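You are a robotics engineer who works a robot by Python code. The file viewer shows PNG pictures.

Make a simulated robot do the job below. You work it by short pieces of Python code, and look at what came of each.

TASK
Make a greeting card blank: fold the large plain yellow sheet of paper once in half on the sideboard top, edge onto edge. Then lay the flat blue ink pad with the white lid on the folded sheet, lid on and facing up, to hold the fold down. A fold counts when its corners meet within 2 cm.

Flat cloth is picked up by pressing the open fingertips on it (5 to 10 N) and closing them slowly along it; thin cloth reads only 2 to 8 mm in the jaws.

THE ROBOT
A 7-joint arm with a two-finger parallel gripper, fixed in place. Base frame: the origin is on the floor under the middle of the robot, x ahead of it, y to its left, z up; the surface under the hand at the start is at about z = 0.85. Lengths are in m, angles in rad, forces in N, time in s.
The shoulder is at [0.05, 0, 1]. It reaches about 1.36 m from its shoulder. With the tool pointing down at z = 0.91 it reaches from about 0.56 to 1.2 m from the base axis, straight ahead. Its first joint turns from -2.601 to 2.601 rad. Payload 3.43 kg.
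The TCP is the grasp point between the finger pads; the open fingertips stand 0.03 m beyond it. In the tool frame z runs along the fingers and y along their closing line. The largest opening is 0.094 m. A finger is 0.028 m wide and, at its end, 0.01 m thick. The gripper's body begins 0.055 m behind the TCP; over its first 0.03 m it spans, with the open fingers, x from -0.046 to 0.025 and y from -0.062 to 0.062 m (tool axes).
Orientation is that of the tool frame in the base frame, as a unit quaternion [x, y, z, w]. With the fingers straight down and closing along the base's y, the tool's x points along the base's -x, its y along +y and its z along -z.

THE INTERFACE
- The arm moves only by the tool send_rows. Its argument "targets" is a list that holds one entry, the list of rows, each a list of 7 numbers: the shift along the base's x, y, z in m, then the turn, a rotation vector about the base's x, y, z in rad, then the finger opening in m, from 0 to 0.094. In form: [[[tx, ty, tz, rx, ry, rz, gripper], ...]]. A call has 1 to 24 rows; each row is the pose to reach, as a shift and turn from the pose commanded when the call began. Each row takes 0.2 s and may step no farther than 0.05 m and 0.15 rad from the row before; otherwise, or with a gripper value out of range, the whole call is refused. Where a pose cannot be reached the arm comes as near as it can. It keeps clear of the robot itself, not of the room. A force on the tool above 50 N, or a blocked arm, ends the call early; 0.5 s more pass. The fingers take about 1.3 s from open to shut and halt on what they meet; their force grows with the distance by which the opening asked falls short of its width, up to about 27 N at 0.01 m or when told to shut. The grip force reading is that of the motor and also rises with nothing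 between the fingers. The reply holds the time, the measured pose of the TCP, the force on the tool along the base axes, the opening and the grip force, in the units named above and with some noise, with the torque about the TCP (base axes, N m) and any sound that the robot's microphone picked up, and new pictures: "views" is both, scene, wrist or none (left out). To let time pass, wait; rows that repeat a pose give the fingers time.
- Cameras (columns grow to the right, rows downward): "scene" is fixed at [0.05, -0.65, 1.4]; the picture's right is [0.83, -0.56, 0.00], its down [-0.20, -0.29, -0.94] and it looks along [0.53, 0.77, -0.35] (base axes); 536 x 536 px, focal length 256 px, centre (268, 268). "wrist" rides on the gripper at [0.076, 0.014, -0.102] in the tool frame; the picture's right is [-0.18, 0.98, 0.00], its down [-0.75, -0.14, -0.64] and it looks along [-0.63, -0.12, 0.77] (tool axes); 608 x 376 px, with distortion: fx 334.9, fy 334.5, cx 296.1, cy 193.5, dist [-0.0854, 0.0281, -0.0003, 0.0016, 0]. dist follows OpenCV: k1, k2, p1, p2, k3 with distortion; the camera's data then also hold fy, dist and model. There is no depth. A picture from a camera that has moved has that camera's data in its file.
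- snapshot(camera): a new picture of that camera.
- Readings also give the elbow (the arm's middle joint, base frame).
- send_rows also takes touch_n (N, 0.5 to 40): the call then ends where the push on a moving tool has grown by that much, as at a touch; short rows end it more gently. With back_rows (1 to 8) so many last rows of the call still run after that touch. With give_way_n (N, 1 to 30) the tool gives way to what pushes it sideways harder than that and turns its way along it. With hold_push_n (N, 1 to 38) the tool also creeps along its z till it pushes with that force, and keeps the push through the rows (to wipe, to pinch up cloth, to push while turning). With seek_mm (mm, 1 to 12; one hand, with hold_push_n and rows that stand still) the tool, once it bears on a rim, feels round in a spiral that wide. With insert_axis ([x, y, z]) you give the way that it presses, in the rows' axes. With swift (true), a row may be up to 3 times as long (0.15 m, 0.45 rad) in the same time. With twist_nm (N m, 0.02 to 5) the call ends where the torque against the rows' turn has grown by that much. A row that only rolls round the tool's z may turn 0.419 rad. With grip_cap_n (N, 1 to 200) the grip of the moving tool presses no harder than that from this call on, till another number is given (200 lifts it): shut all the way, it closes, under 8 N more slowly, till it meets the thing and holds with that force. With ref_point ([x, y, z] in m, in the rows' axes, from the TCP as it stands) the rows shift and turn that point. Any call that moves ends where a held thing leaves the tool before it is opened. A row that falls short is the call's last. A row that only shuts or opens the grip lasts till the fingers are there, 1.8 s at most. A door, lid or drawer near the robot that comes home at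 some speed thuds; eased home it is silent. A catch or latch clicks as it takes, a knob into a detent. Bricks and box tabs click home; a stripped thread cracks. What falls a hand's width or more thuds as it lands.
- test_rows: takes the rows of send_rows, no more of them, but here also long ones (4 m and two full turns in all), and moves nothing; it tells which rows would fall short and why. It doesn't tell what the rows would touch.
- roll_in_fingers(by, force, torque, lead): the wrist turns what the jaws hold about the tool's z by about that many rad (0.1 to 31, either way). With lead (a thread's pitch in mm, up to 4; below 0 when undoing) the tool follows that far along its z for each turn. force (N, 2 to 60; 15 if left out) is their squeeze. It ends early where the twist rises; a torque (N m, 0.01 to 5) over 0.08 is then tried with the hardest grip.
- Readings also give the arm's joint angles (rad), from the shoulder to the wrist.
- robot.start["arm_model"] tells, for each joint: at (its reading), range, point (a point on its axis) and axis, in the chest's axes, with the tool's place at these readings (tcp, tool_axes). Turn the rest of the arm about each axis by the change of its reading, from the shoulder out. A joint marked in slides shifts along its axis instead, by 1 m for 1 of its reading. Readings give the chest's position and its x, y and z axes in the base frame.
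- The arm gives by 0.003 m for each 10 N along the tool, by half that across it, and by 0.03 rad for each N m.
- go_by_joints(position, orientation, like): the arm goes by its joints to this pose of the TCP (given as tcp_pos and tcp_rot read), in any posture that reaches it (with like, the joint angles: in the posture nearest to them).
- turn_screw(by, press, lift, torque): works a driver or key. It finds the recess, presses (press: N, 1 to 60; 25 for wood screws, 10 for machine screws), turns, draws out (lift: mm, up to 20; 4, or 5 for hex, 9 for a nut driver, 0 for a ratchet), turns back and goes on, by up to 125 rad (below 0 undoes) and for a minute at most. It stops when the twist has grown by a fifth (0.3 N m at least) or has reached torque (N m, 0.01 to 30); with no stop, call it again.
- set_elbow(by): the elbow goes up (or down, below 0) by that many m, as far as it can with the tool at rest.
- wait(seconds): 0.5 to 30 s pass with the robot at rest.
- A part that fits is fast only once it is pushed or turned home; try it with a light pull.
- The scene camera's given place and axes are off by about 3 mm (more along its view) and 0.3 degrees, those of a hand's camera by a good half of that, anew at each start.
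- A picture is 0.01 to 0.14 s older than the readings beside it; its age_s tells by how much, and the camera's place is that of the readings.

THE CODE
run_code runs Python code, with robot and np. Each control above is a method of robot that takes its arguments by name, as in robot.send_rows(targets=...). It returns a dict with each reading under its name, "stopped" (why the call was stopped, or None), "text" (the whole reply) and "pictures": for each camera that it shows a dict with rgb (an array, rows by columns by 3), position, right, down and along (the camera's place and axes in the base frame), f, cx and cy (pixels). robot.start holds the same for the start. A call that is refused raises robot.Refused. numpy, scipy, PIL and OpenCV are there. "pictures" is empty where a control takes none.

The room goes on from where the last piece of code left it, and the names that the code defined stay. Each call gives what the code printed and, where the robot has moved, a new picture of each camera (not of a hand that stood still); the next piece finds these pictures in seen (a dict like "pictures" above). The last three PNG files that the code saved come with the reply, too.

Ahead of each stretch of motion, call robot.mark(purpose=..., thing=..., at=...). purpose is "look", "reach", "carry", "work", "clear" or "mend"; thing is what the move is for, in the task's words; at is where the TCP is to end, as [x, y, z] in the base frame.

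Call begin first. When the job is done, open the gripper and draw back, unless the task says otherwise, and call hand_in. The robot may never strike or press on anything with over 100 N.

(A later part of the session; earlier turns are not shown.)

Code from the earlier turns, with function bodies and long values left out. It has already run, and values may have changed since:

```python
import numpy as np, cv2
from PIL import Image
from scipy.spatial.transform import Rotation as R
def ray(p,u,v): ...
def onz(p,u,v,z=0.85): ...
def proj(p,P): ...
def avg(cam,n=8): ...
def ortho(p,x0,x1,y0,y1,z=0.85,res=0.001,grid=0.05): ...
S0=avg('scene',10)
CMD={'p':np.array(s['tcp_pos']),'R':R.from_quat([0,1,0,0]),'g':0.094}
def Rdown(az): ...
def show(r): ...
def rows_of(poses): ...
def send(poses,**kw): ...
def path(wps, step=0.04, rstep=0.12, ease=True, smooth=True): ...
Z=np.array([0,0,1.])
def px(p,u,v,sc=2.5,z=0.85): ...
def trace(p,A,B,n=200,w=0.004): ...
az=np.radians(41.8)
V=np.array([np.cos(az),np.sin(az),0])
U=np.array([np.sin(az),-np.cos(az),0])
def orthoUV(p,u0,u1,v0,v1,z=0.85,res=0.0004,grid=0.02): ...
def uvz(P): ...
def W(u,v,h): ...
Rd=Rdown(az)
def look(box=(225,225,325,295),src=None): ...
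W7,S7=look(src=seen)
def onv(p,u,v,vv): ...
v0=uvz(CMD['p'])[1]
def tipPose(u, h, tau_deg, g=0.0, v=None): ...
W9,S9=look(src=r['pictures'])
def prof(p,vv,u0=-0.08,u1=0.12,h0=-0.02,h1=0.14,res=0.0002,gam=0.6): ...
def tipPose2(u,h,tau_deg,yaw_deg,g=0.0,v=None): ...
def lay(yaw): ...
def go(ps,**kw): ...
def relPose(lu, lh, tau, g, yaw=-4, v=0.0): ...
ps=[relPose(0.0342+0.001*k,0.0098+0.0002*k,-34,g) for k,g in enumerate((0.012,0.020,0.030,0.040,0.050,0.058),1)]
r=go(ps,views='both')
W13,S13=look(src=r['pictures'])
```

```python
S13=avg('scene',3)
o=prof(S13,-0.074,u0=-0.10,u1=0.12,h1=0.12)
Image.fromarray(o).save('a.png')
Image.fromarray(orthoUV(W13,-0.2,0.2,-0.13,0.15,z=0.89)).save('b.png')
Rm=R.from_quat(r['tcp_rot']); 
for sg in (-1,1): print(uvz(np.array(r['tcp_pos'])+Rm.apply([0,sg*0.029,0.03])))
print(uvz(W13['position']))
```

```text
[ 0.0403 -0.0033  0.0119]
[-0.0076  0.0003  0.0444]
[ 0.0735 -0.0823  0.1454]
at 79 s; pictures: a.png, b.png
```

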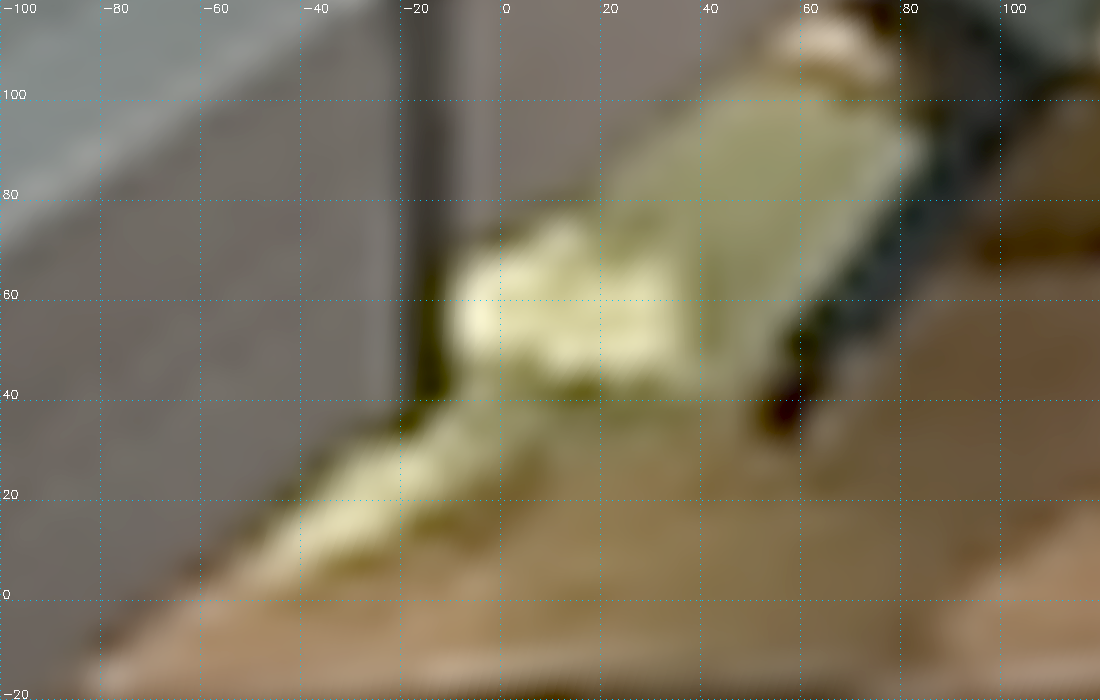

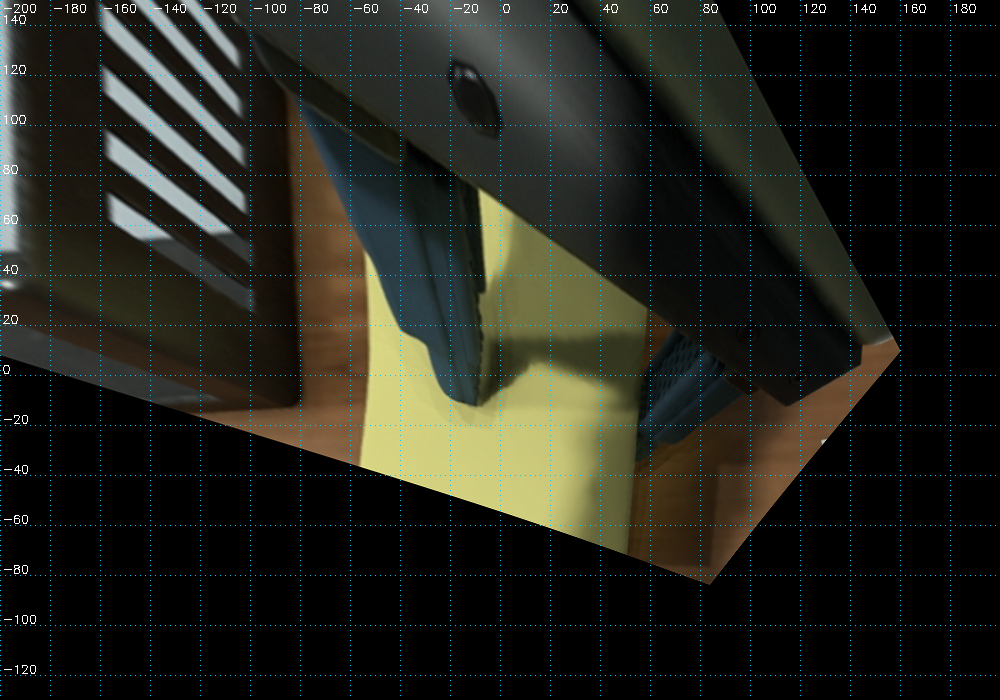

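```python
def crop(p,box,sc): return np.array(Image.fromarray(np.clip(255*(p['rgb']/255.)**0.7,0,255).astype(np.uint8)).crop(box).resize(((box[2]-box[0])*sc,(box[3]-box[1])*sc),Image.BICUBIC))
Image.fromarray(np.vstack([crop(W7,(20,210,170,290),8),crop(W9,(50,200,200,280),8)])).save('a.png')
Image.fromarray(crop(S0,(290,252,330,278),30)).save('b.png')
```

```text
at 79 s; pictures: a.png, b.png
```

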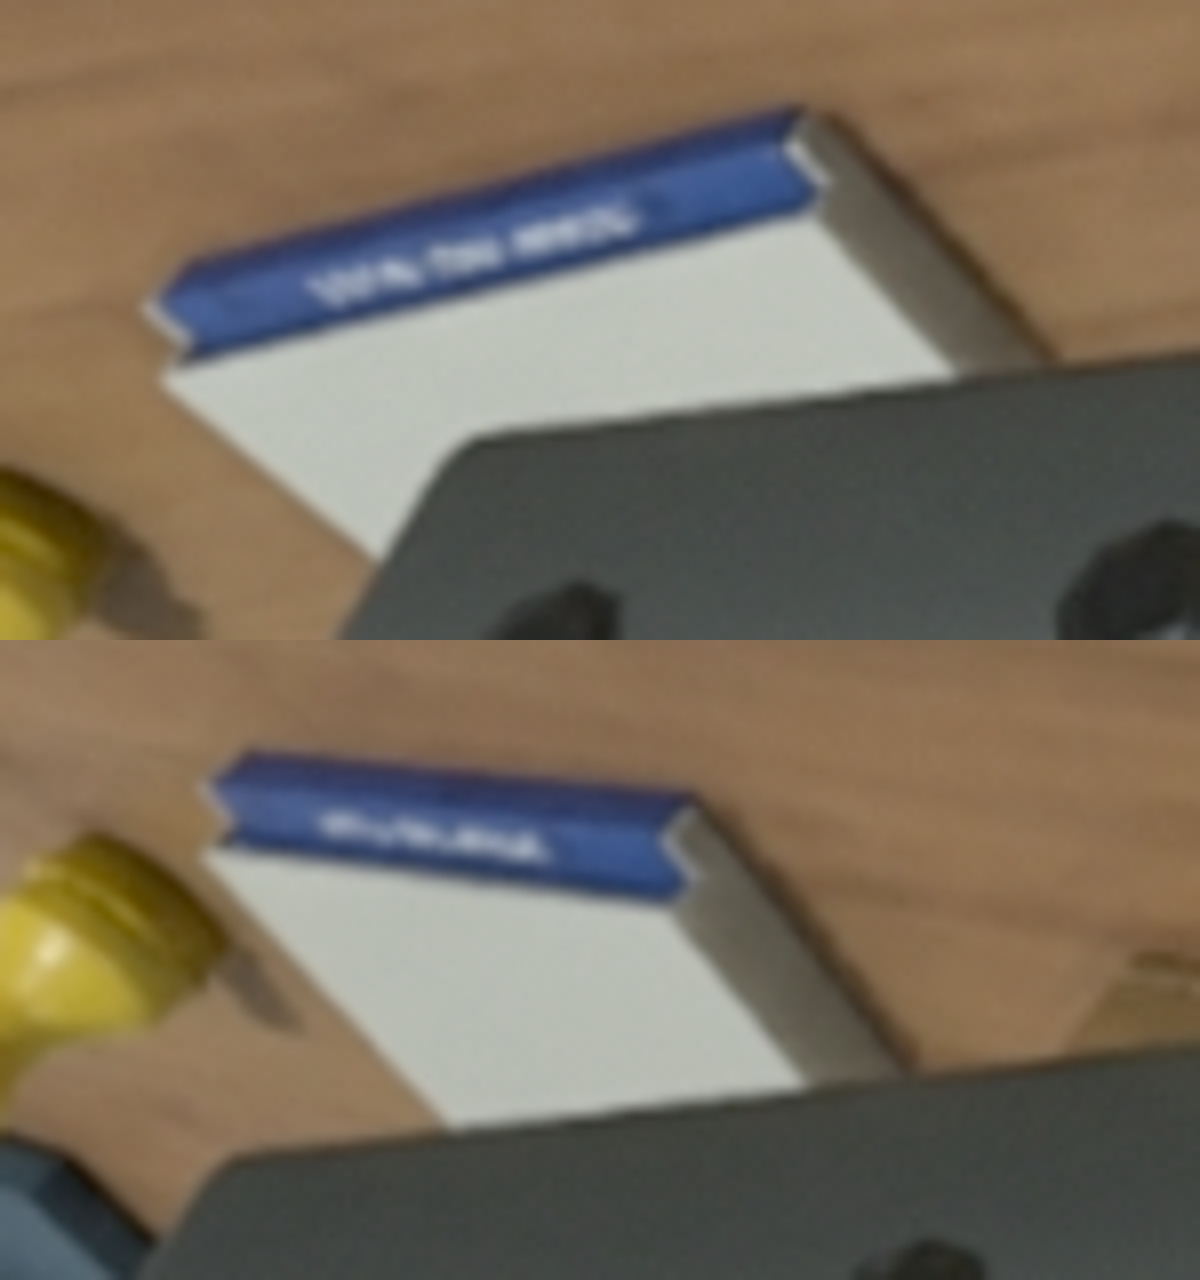

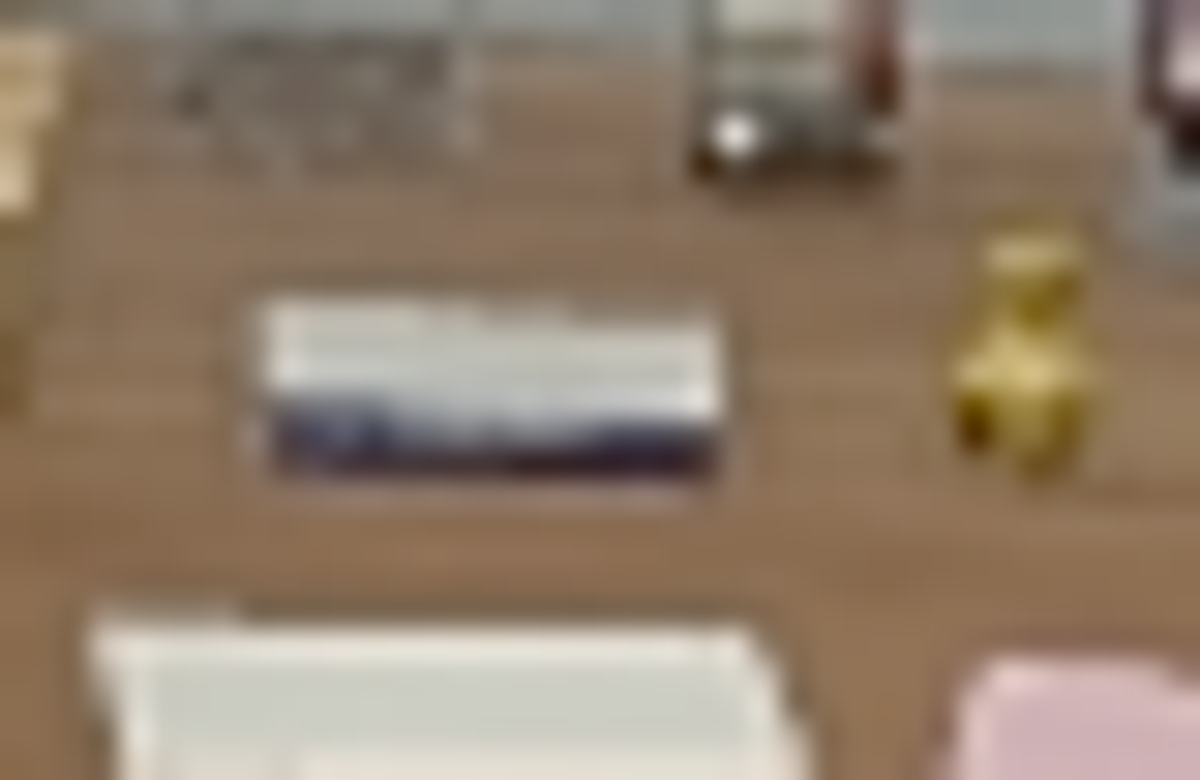

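```python
def tri(obs):
    A=np.zeros((3,3));b=np.zeros(3)
    for p,u,v in obs:
        d=ray(p,u,v);M=np.eye(3)-np.outer(d,d);A+=M;b+=M@np.array(p['position'])
    return np.linalg.solve(A,b)
a7=lambda x,y:(W7,20+x/8-.5,210+y/8-.5); a9=lambda x,y:(W9,50+x/8-.5,200+(y-640)/8-.5); a0=lambda x,y:(S0,290+x/30-.5,252+y/30-.5)
for n,(q7,q9) in dict(lidFL=((818,212),(675,905)),lidFR=((160,378),(203,853)),botFL=((800,105),(693,793)),botFR=((190,262),(243,752)),ledgeFL=((785,148),(662,838)),ledgeFR=((143,303),(203,785))).items():
    print(n,uvz(tri([a7(*q7),a9(*q9)])), uvz(onz(*a7(*q7))),uvz(onz(*a9(*q9))))
for n,q,z in (('backL',(262,300),.866),('backR',(722,320),.866),('botL',(270,478),.85),('botR',(718,482),.85)):
    print(n,uvz(onz(*a0(*q),z)))
print('pawn',uvz(onz(*a0(1025,460),.85)), 'glass',uvz(onz(*a0(320,130),.85)),'stamp',uvz(onz(*a0(795,185),.85)))
```

```text
lidFL [0.1654 0.0995 0.0126] [0.1777 0.1107 0.    ] [0.1913 0.1197 0.    ]
lidFR [0.2578 0.1115 0.0136] [0.2777 0.1241 0.    ] [0.2972 0.1351 0.    ]
botFL [0.1684 0.0933 0.0024] [0.1707 0.0947 0.    ] [0.173  0.0974 0.    ]
botFR [0.2536 0.1028 0.0038] [0.2589 0.1057 0.    ] [0.2637 0.109  0.    ]
ledgeFL [0.1678 0.0939 0.0084] [0.176  0.1006 0.    ] [0.1846 0.1069 0.    ]
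ledgeFR [0.2581 0.1046 0.0083] [0.27   0.1112 0.    ] [0.2813 0.1186 0.    ]
backL [0.1538 0.1577 0.016 ]
backR [0.25   0.1682 0.016 ]
botL [0.1649 0.0924 0.    ]
botR [0.2546 0.1122 0.    ]
pawn [0.3153 0.1408 0.    ] glass [0.145  0.3297 0.    ] stamp [0.256  0.3146 0.    ]
at 79 s; pictures: none, as the robot has not moved
```

```python
ps=[relPose(*q) for q in ((0.045,0.011,-34,0.066),(0.053,0.011,-34,0.075),(0.063,0.011,-34,0.084),(0.074,0.012,-33,0.092),(0.086,0.016,-31,0.094),(0.100,0.028,-27,0.094),(0.115,0.048,-22,0.094),(0.128,0.074,-16,0.094),(0.136,0.098,-10,0.094))]
robot.mark(purpose='clear',thing='large plain yellow sheet of paper',at=ps[-1][0].tolist())
print(uvz(ps[-1][0]))
r=go(ps,views='both')
W14,S14=look(src=r['pictures'])
```

```text
[ 0.0949 -0.0004  0.1357]
{'time_s': 81.2, 'tcp_pos': [0.9266, 0.4612, 0.9867], 'tcp_rot': [-0.322, 0.943, 0.082, -0.026], 'contact_force': [-0.6, 0.7, 0.2], 'torque': [-0.01, 0.03, -0.01], 'width': 0.0922, 'grip_force': 0.0, 'joint angles': [-0.45, 1.752, 0.253, 0.262, 0.173, -1.784, -0.175], 'stopped': None}
at 81 s; pictures: scene, wrist, a.png, b.png
```

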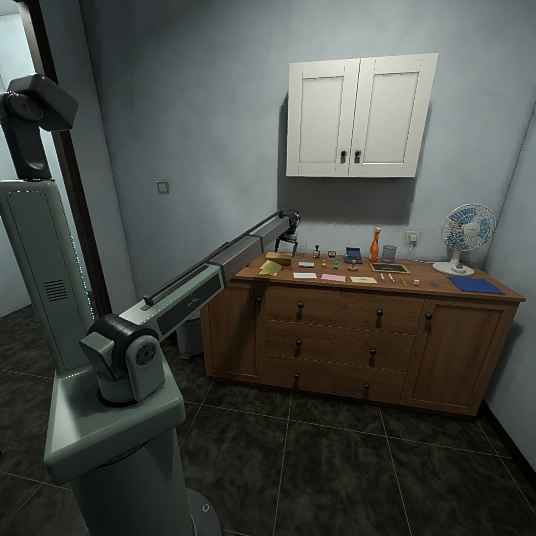

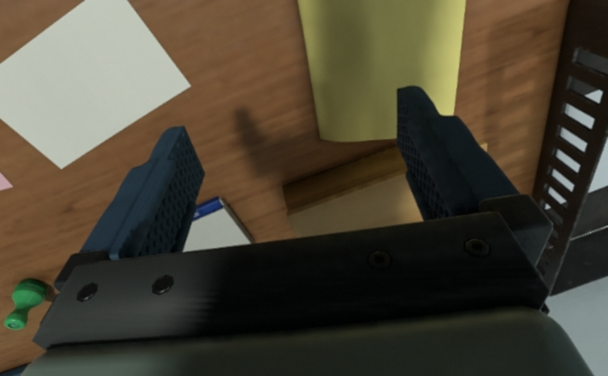

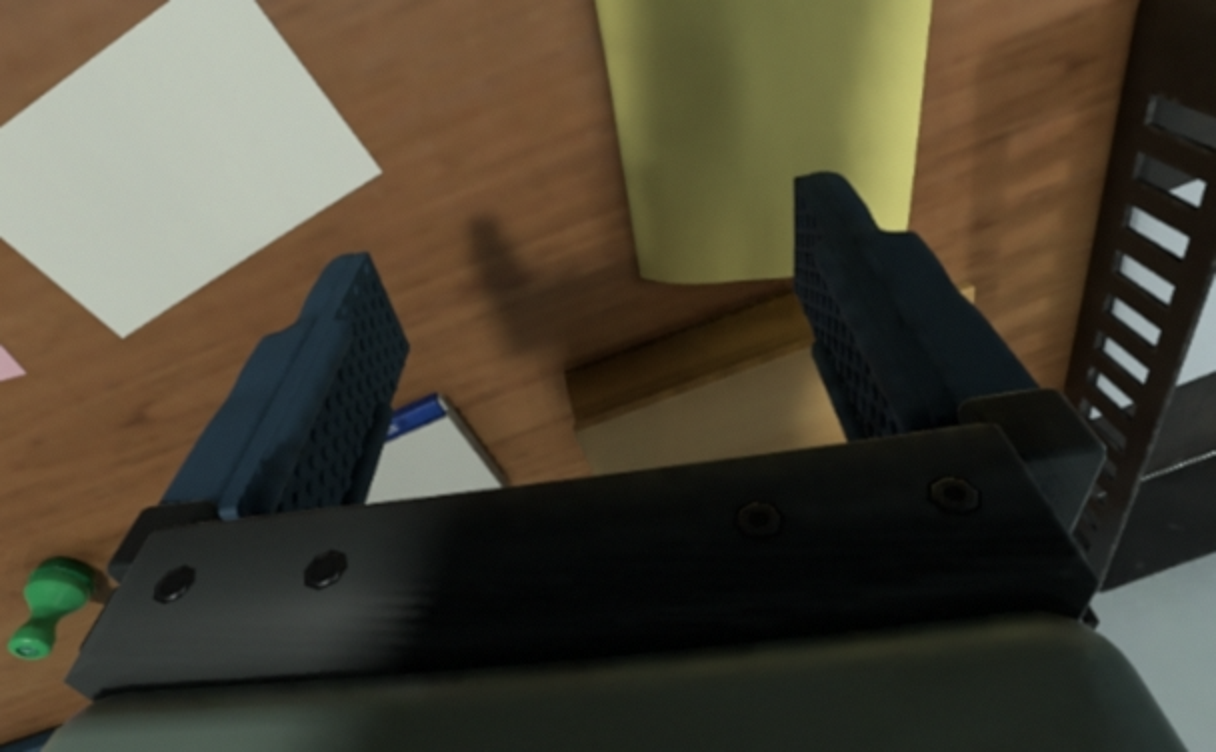

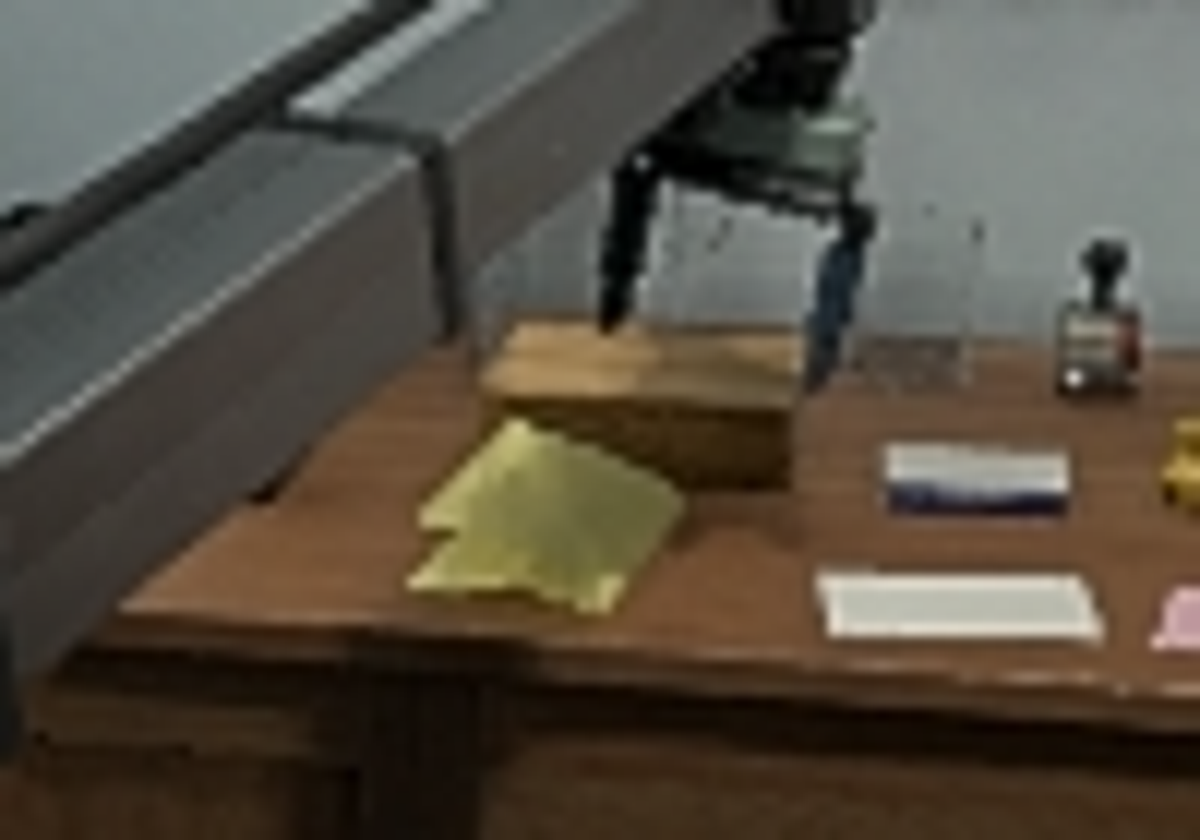

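```python
S14=avg('scene',6); W14=avg('wrist',3)
Image.fromarray(prof(S14,-0.074,u0=-0.10,u1=0.12,h1=0.12)).save('a.png')
Image.fromarray(orthoUV(W14,-0.16,0.30,-0.13,0.2,z=0.85)).save('b.png')
print(uvz(W14['position']))
for n,q in dict(spineBack=(640,277),spineMid=(598,5)).items(): print(n,uvz(onz(W14,q[0]/2-.5,q[1]/2-.5,0.853)))
for n,q in dict(edgeA=(932,3),edgeB=(910,230)).items():
    print(n,[uvz(onz(W14,q[0]/2-.5,q[1]/2-.5,0.85+h)) for h in (0.03,0.04)])
```

```text
[ 0.0961 -0.0777  0.241 ]
spineBack [0.0726 0.0681 0.003 ]
spineMid [ 0.064  -0.0346  0.003 ]
edgeA [array([-0.0346, -0.0119,  0.03  ]), array([-0.0284, -0.015 ,  0.04  ])]
edgeB [array([-0.0298,  0.0678,  0.03  ]), array([-0.0238,  0.0609,  0.04  ])]
at 81 s; pictures: a.png, b.png
```

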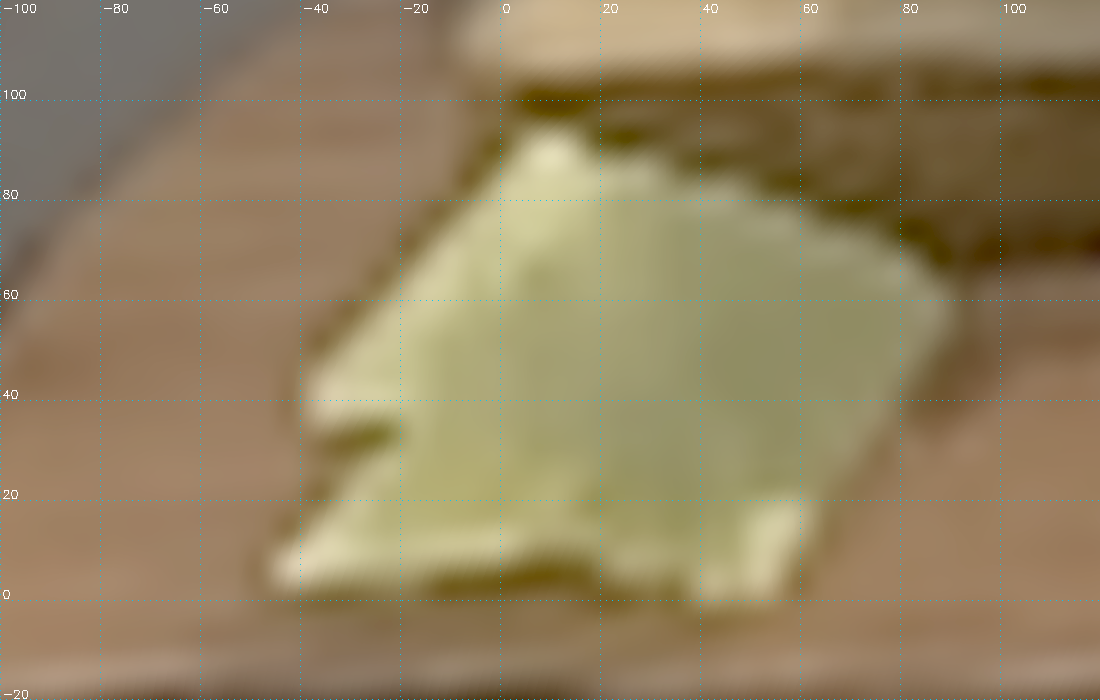

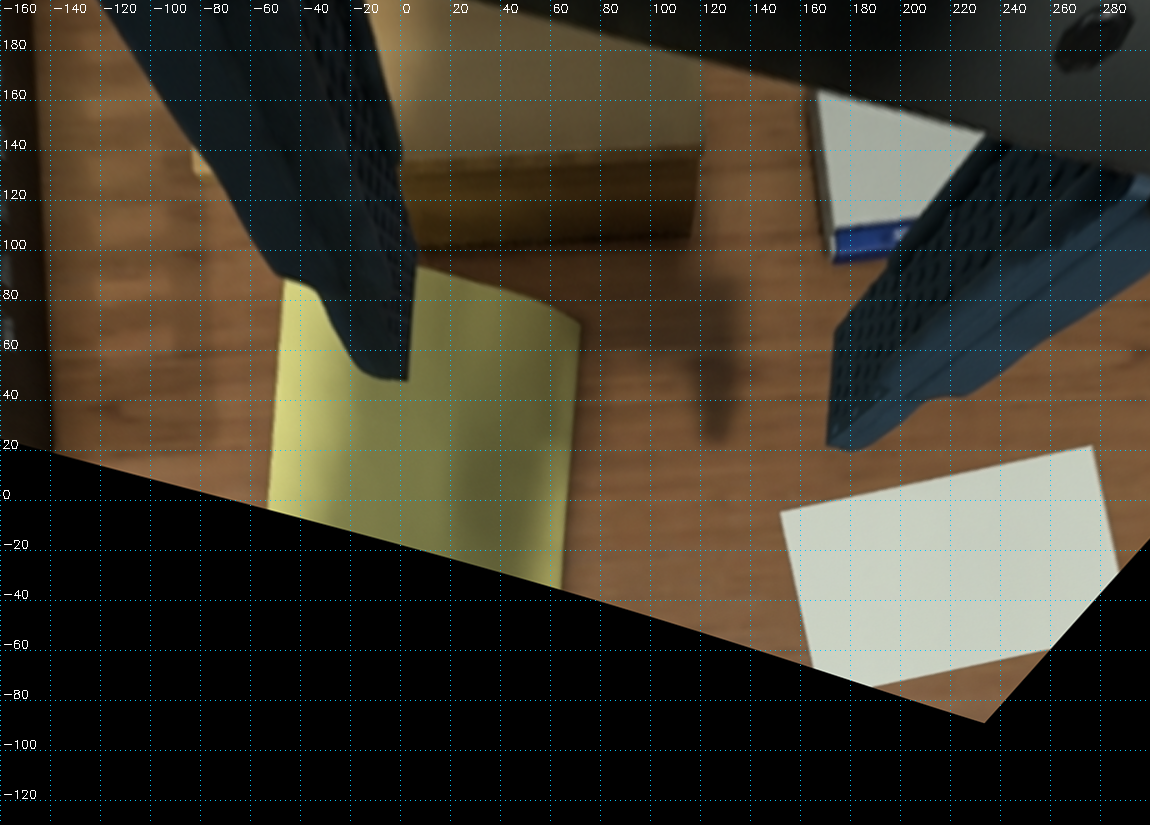

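```python
azp=az+np.radians(7-90)
Rp=Rdown(azp)
Pp=W(0.2075,0.132,0.0)
ps=path([(Pp+0.115*Z,Rp,0.094)],step=0.035,rstep=0.135)
robot.mark(purpose='reach',thing='flat blue ink pad with the white lid',at=(Pp+0.031*Z).tolist())
r=go(ps,views='both')
W15,S15=look(src=r['pictures'])
W15=avg('wrist',4)
Image.fromarray(orthoUV(W15,0.10,0.36,0.02,0.24,z=0.863,res=0.00025,grid=0.01)).save('c.png')
print(uvz(W15['position']))
```

```text
{'time_s': 83.9, 'tcp_pos': [1.1005, 0.4633, 0.9664], 'tcp_rot': [0.355, 0.935, -0.001, 0.0], 'contact_force': [0.1, 0.2, 0.0], 'torque': [-0.01, 0.02, 0.0], 'width': 0.0922, 'grip_force': 0.1, 'joint angles': [-0.415, 1.714, 0.326, 0.335, 0.0, -1.716, 1.141], 'stopped': None}
[0.1341 0.1369 0.2186]
at 84 s; pictures: scene, wrist, a.png, b.png, c.png
```

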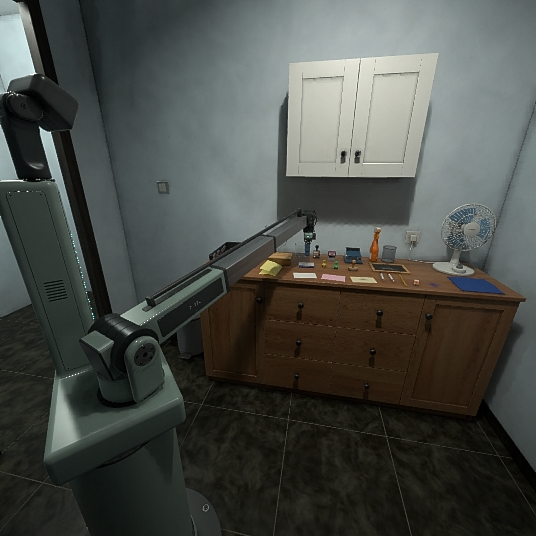

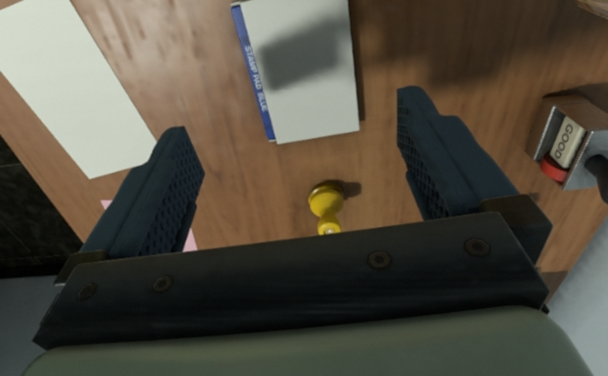

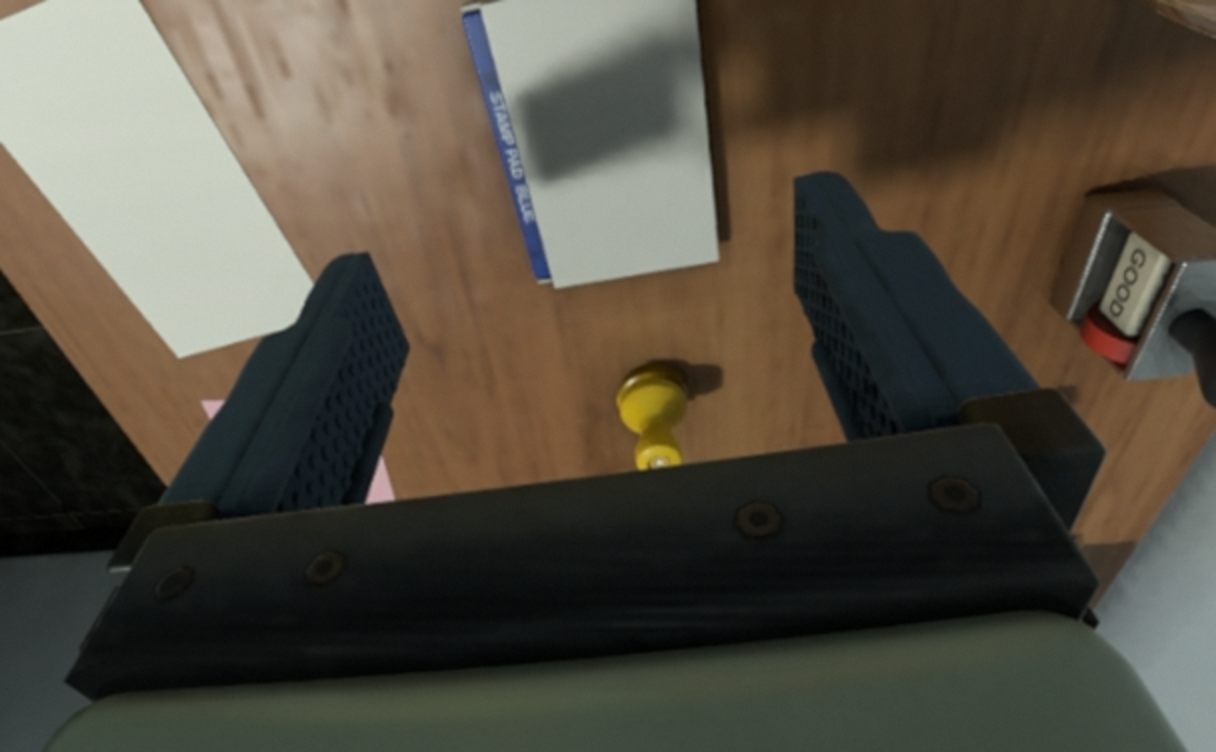

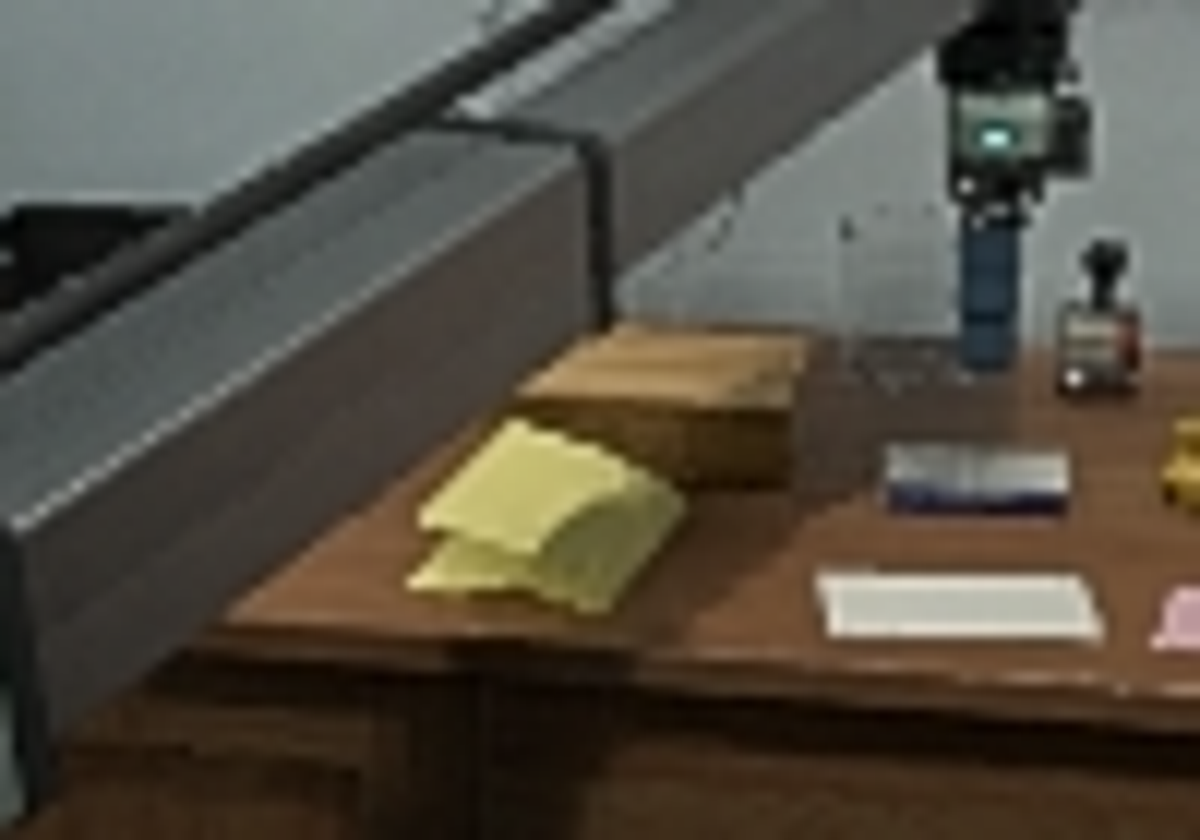

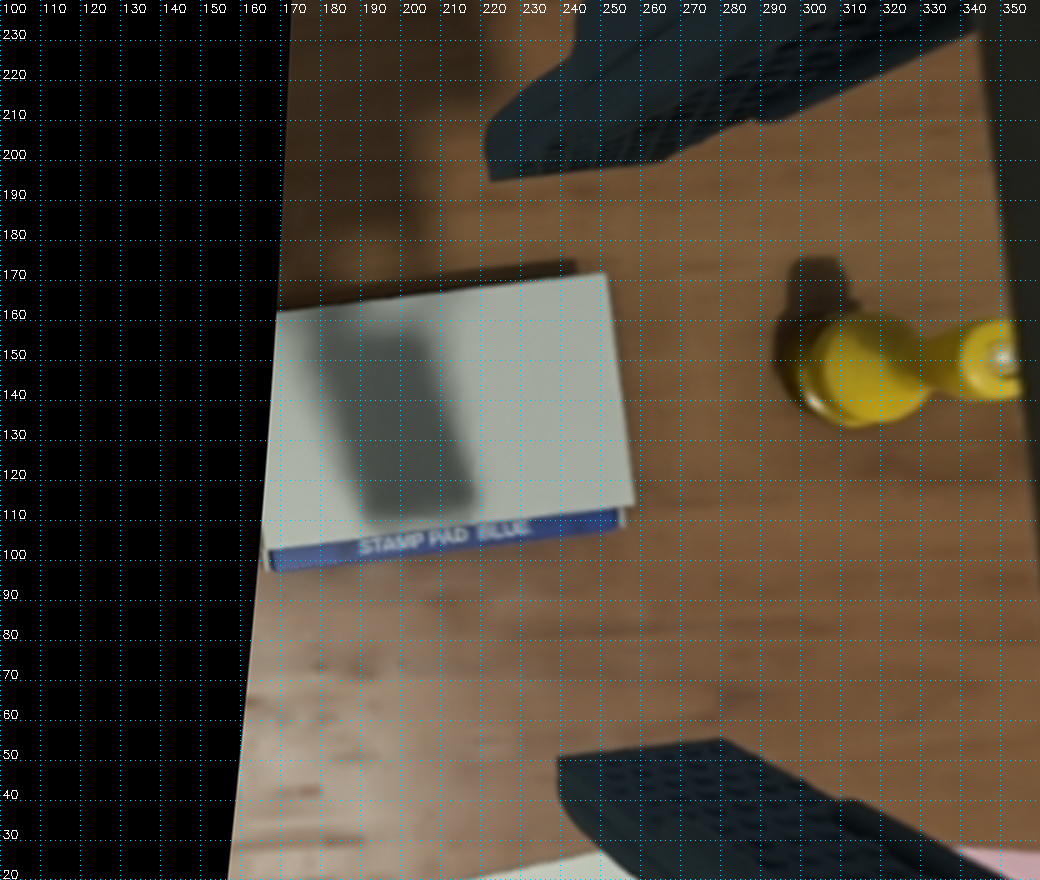

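```python
Pp=W(0.2095,0.136,0.0)
ps=path([(Pp+0.06*Z,Rp,0.088),(Pp+0.0315*Z,Rp,0.084)],step=0.022)
robot.mark(purpose='reach',thing='flat blue ink pad with the white lid',at=(Pp+0.0315*Z).tolist())
r=go(ps,views='both')
W16,S16=look(src=r['pictures'])
Image.fromarray(orthoUV(W16,0.10,0.36,0.02,0.24,z=0.863,res=0.00025,grid=0.01)).save('c.png')
print(uvz(r['tcp_pos']))
```

```text
{'time_s': 85.6, 'tcp_pos': [1.1023, 0.4656, 0.883], 'tcp_rot': [0.354, 0.935, 0.0, -0.001], 'contact_force': [0.2, 0.4, 0.0], 'torque': [0.02, 0.02, 0.0], 'width': 0.0879, 'grip_force': 0.1, 'joint angles': [-0.417, 1.642, 0.323, 0.332, 0.0, -1.644, 1.14], 'stopped': None}
[0.21   0.1333 0.033 ]
at 86 s; pictures: scene, wrist, a.png, b.png, c.png
```

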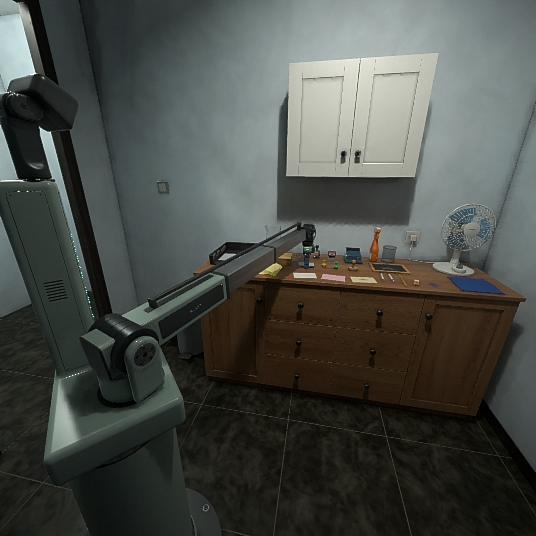

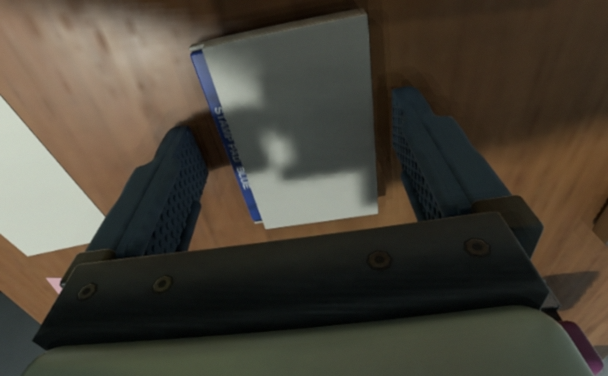

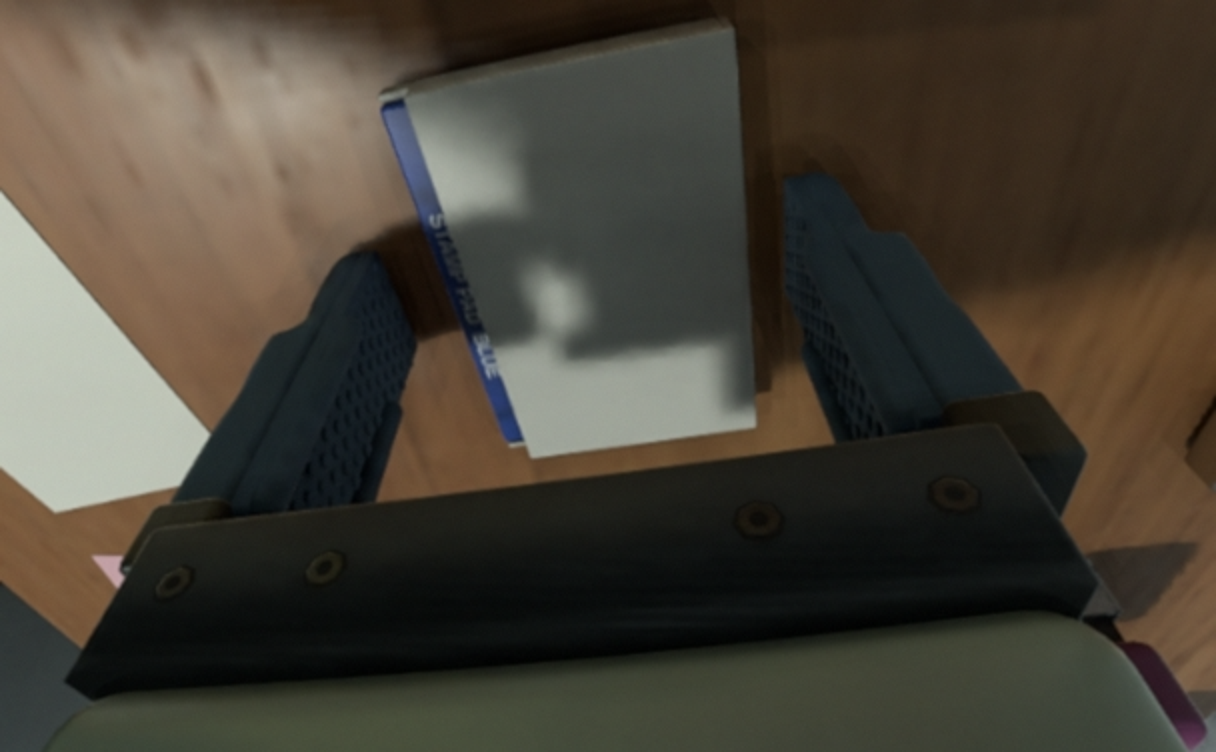

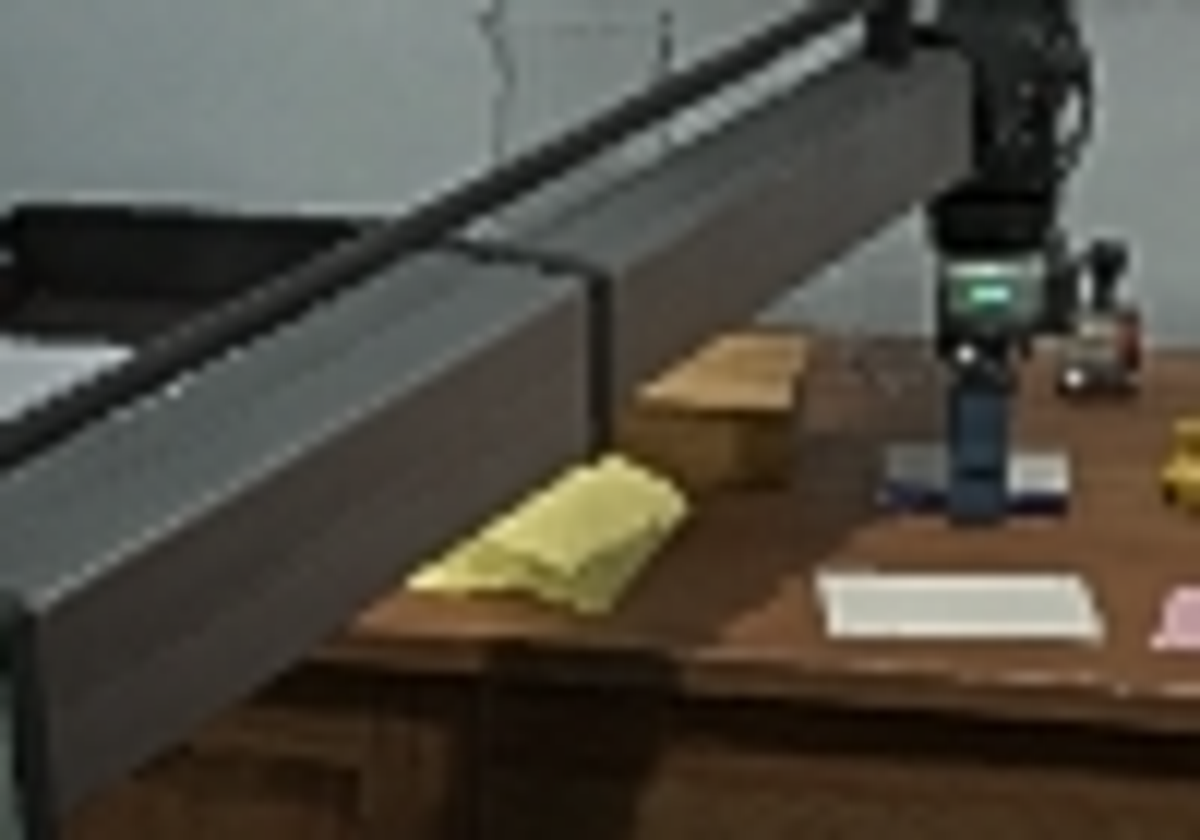

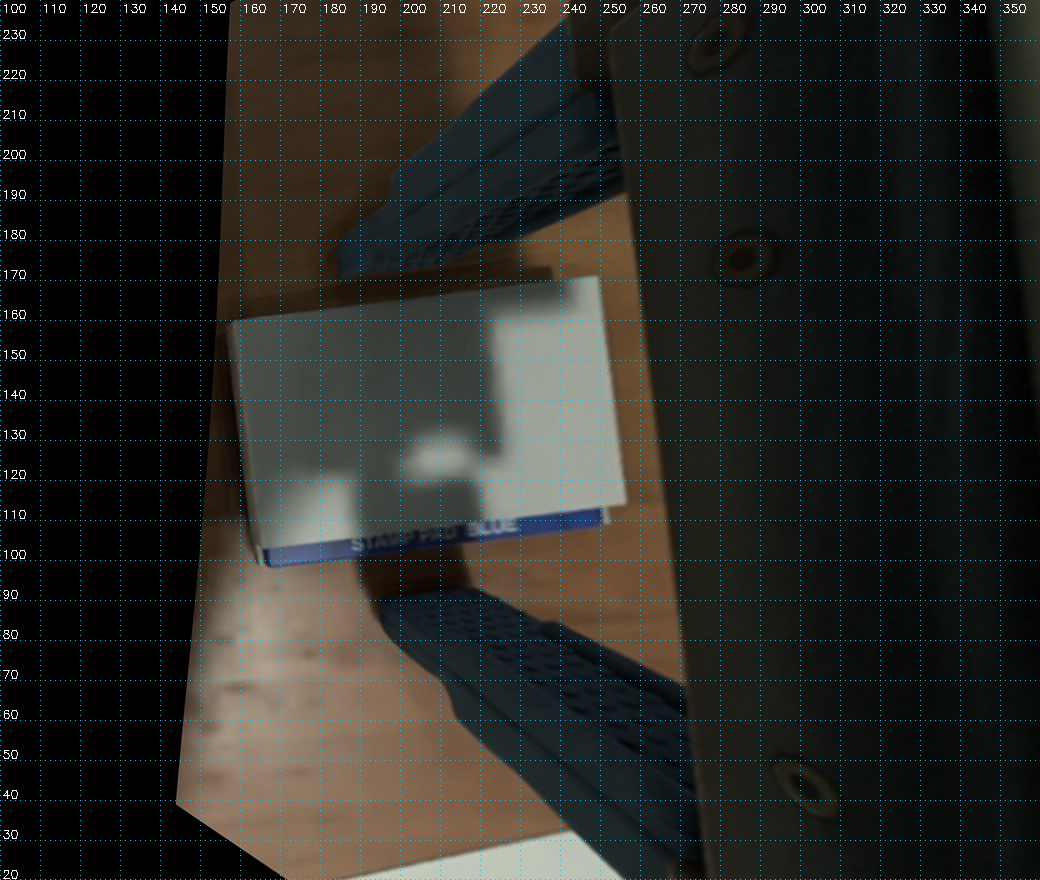

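```python
Pq=CMD['p']+0.001*V-0.0008*Z
r=go([(Pq,Rp,0.076),(Pq,Rp,0.068),(Pq,Rp,0.0)],grip_cap_n=14,views='both')
print(r['text']); print(uvz(r['tcp_pos']))
W17,S17=look(src=r['pictures'])
```

```text
{'time_s': 91.7, 'tcp_pos': [1.1036, 0.4672, 0.8811], 'tcp_rot': [0.354, 0.935, 0.0, -0.001], 'contact_force': [0.6, 0.2, 0.7], 'torque': [0.01, 0.04, 0.0], 'width': 0.0643, 'grip_force': 13.2, 'joint angles': [-0.417, 1.642, 0.325, 0.332, 0.0, -1.644, 1.14], 'stopped': None}
time_s: 91.7
tcp_pos: [1.1036, 0.4672, 0.8811]
tcp_rot: [0.354, 0.935, 0.0, -0.001]
contact_force: [0.6, 0.2, 0.7]
mean force: [-0.02, -0.05, 0.0]
torque: [0.01, 0.04, 0.0]
width: 0.0643
grip_force: 13.2
joint angles: [-0.417, 1.642, 0.325, 0.332, 0.0, -1.644, 1.14]
elbow: [1.0108, 0.427, 1.0775]
joints allow a turn about the tool's z of: [1.745, -4.014]
chest position: [-0.0004, 0.0003, 0.9998]
chest axes: [[1.0, 0.0, 0.0], [0.0, 1.0, 0.0], [0.0, 0.0, 1.0]]
heard: pop
[0.2097 0.1354 0.0311]
at 93 s; pictures: scene, wrist, a.png, b.png
```

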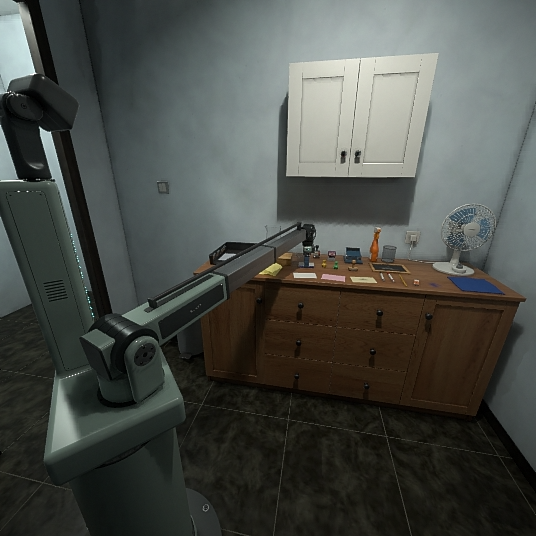

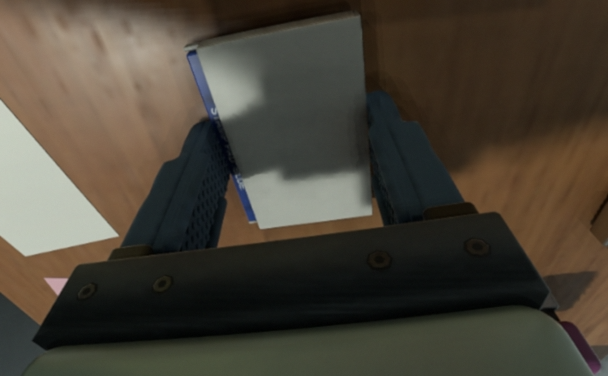

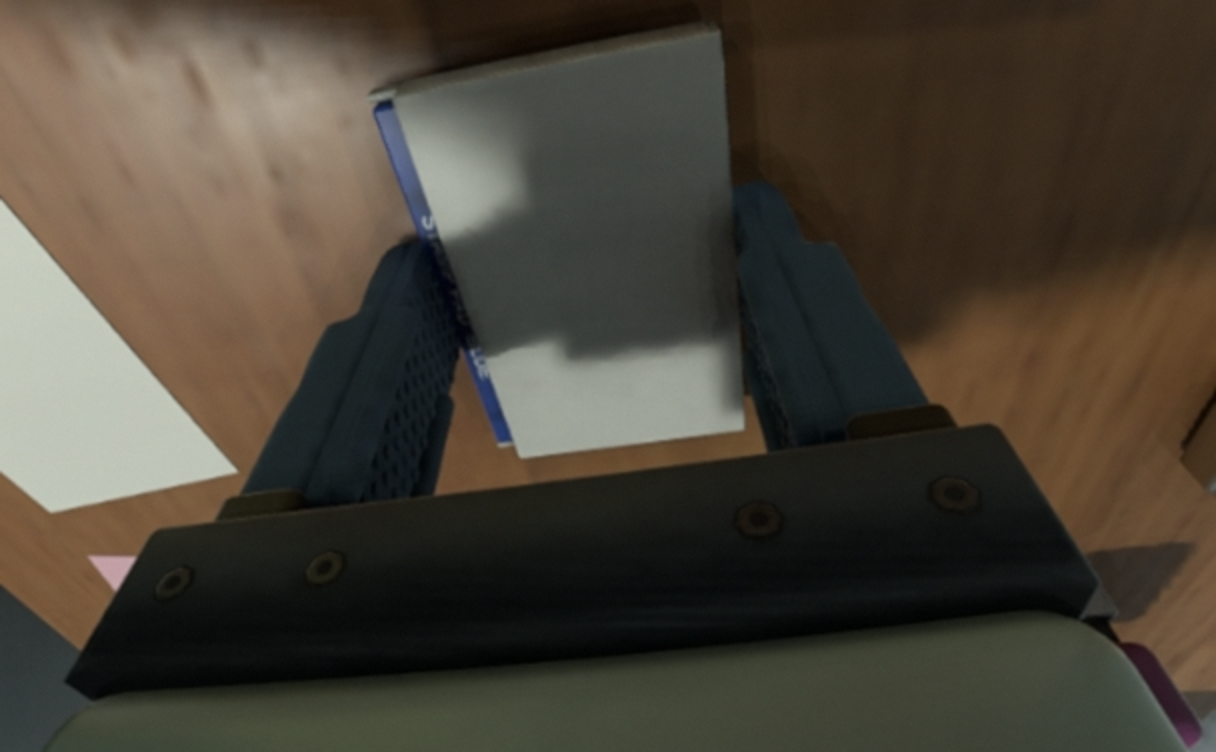

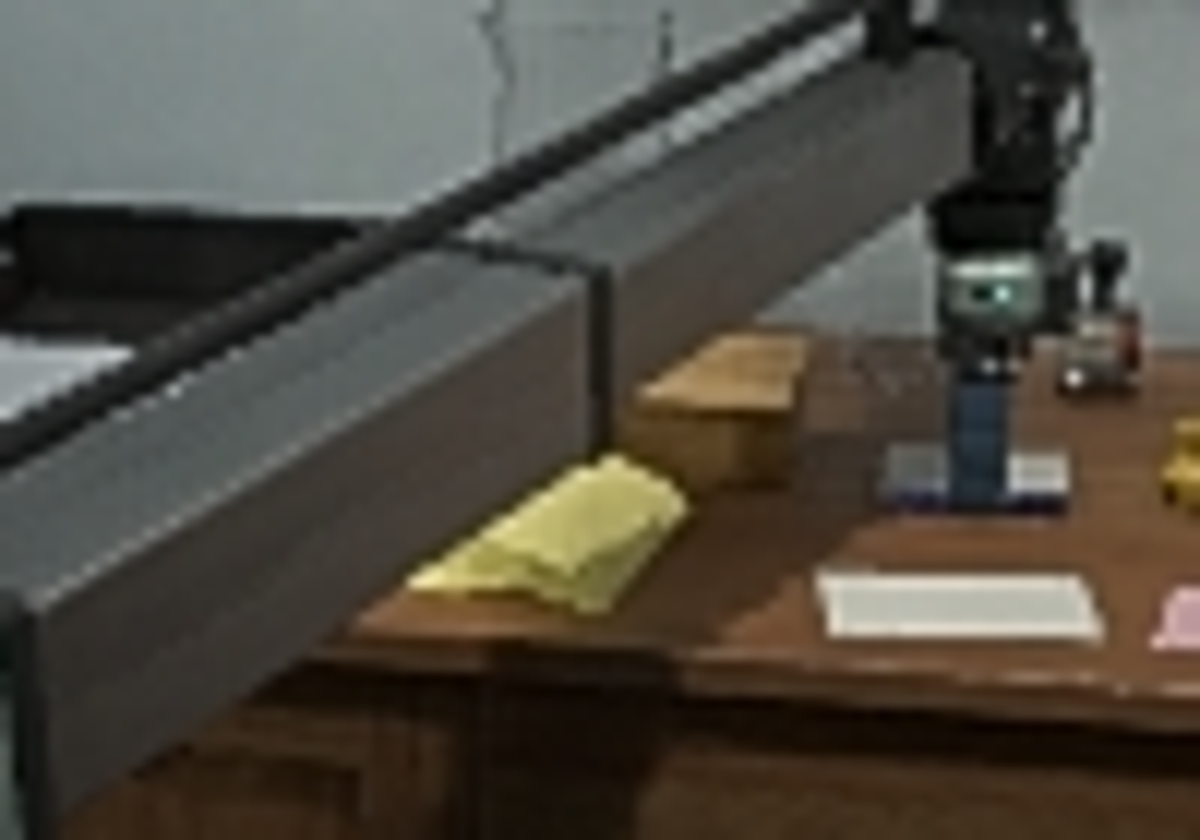

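```python
W17=avg('wrist',3)
def cr(p,c,sc=14,w=50,h=34): return crop(p,(c[0]-w//2,c[1]-h//2,c[0]+w//2,c[1]+h//2),sc)
Image.fromarray(np.vstack([np.hstack([cr(W16,(205,52)),cr(W17,(200,52))]),np.hstack([cr(W16,(265,218)),cr(W17,(260,218))])])).save('a.png')
Image.fromarray(np.vstack([np.hstack([cr(W16,(360,18)),cr(W17,(354,18))]),np.hstack([cr(W16,(372,206)),cr(W17,(366,206))])])).save('b.png')
Image.fromarray(np.hstack([orthoUV(w,0.14,0.28,0.08,0.19,z=0.863,res=0.0002,grid=0.01) for w in (W16,W17)])).save('c.png')
```

```text
at 96 s; pictures: a.png, b.png, c.png
```

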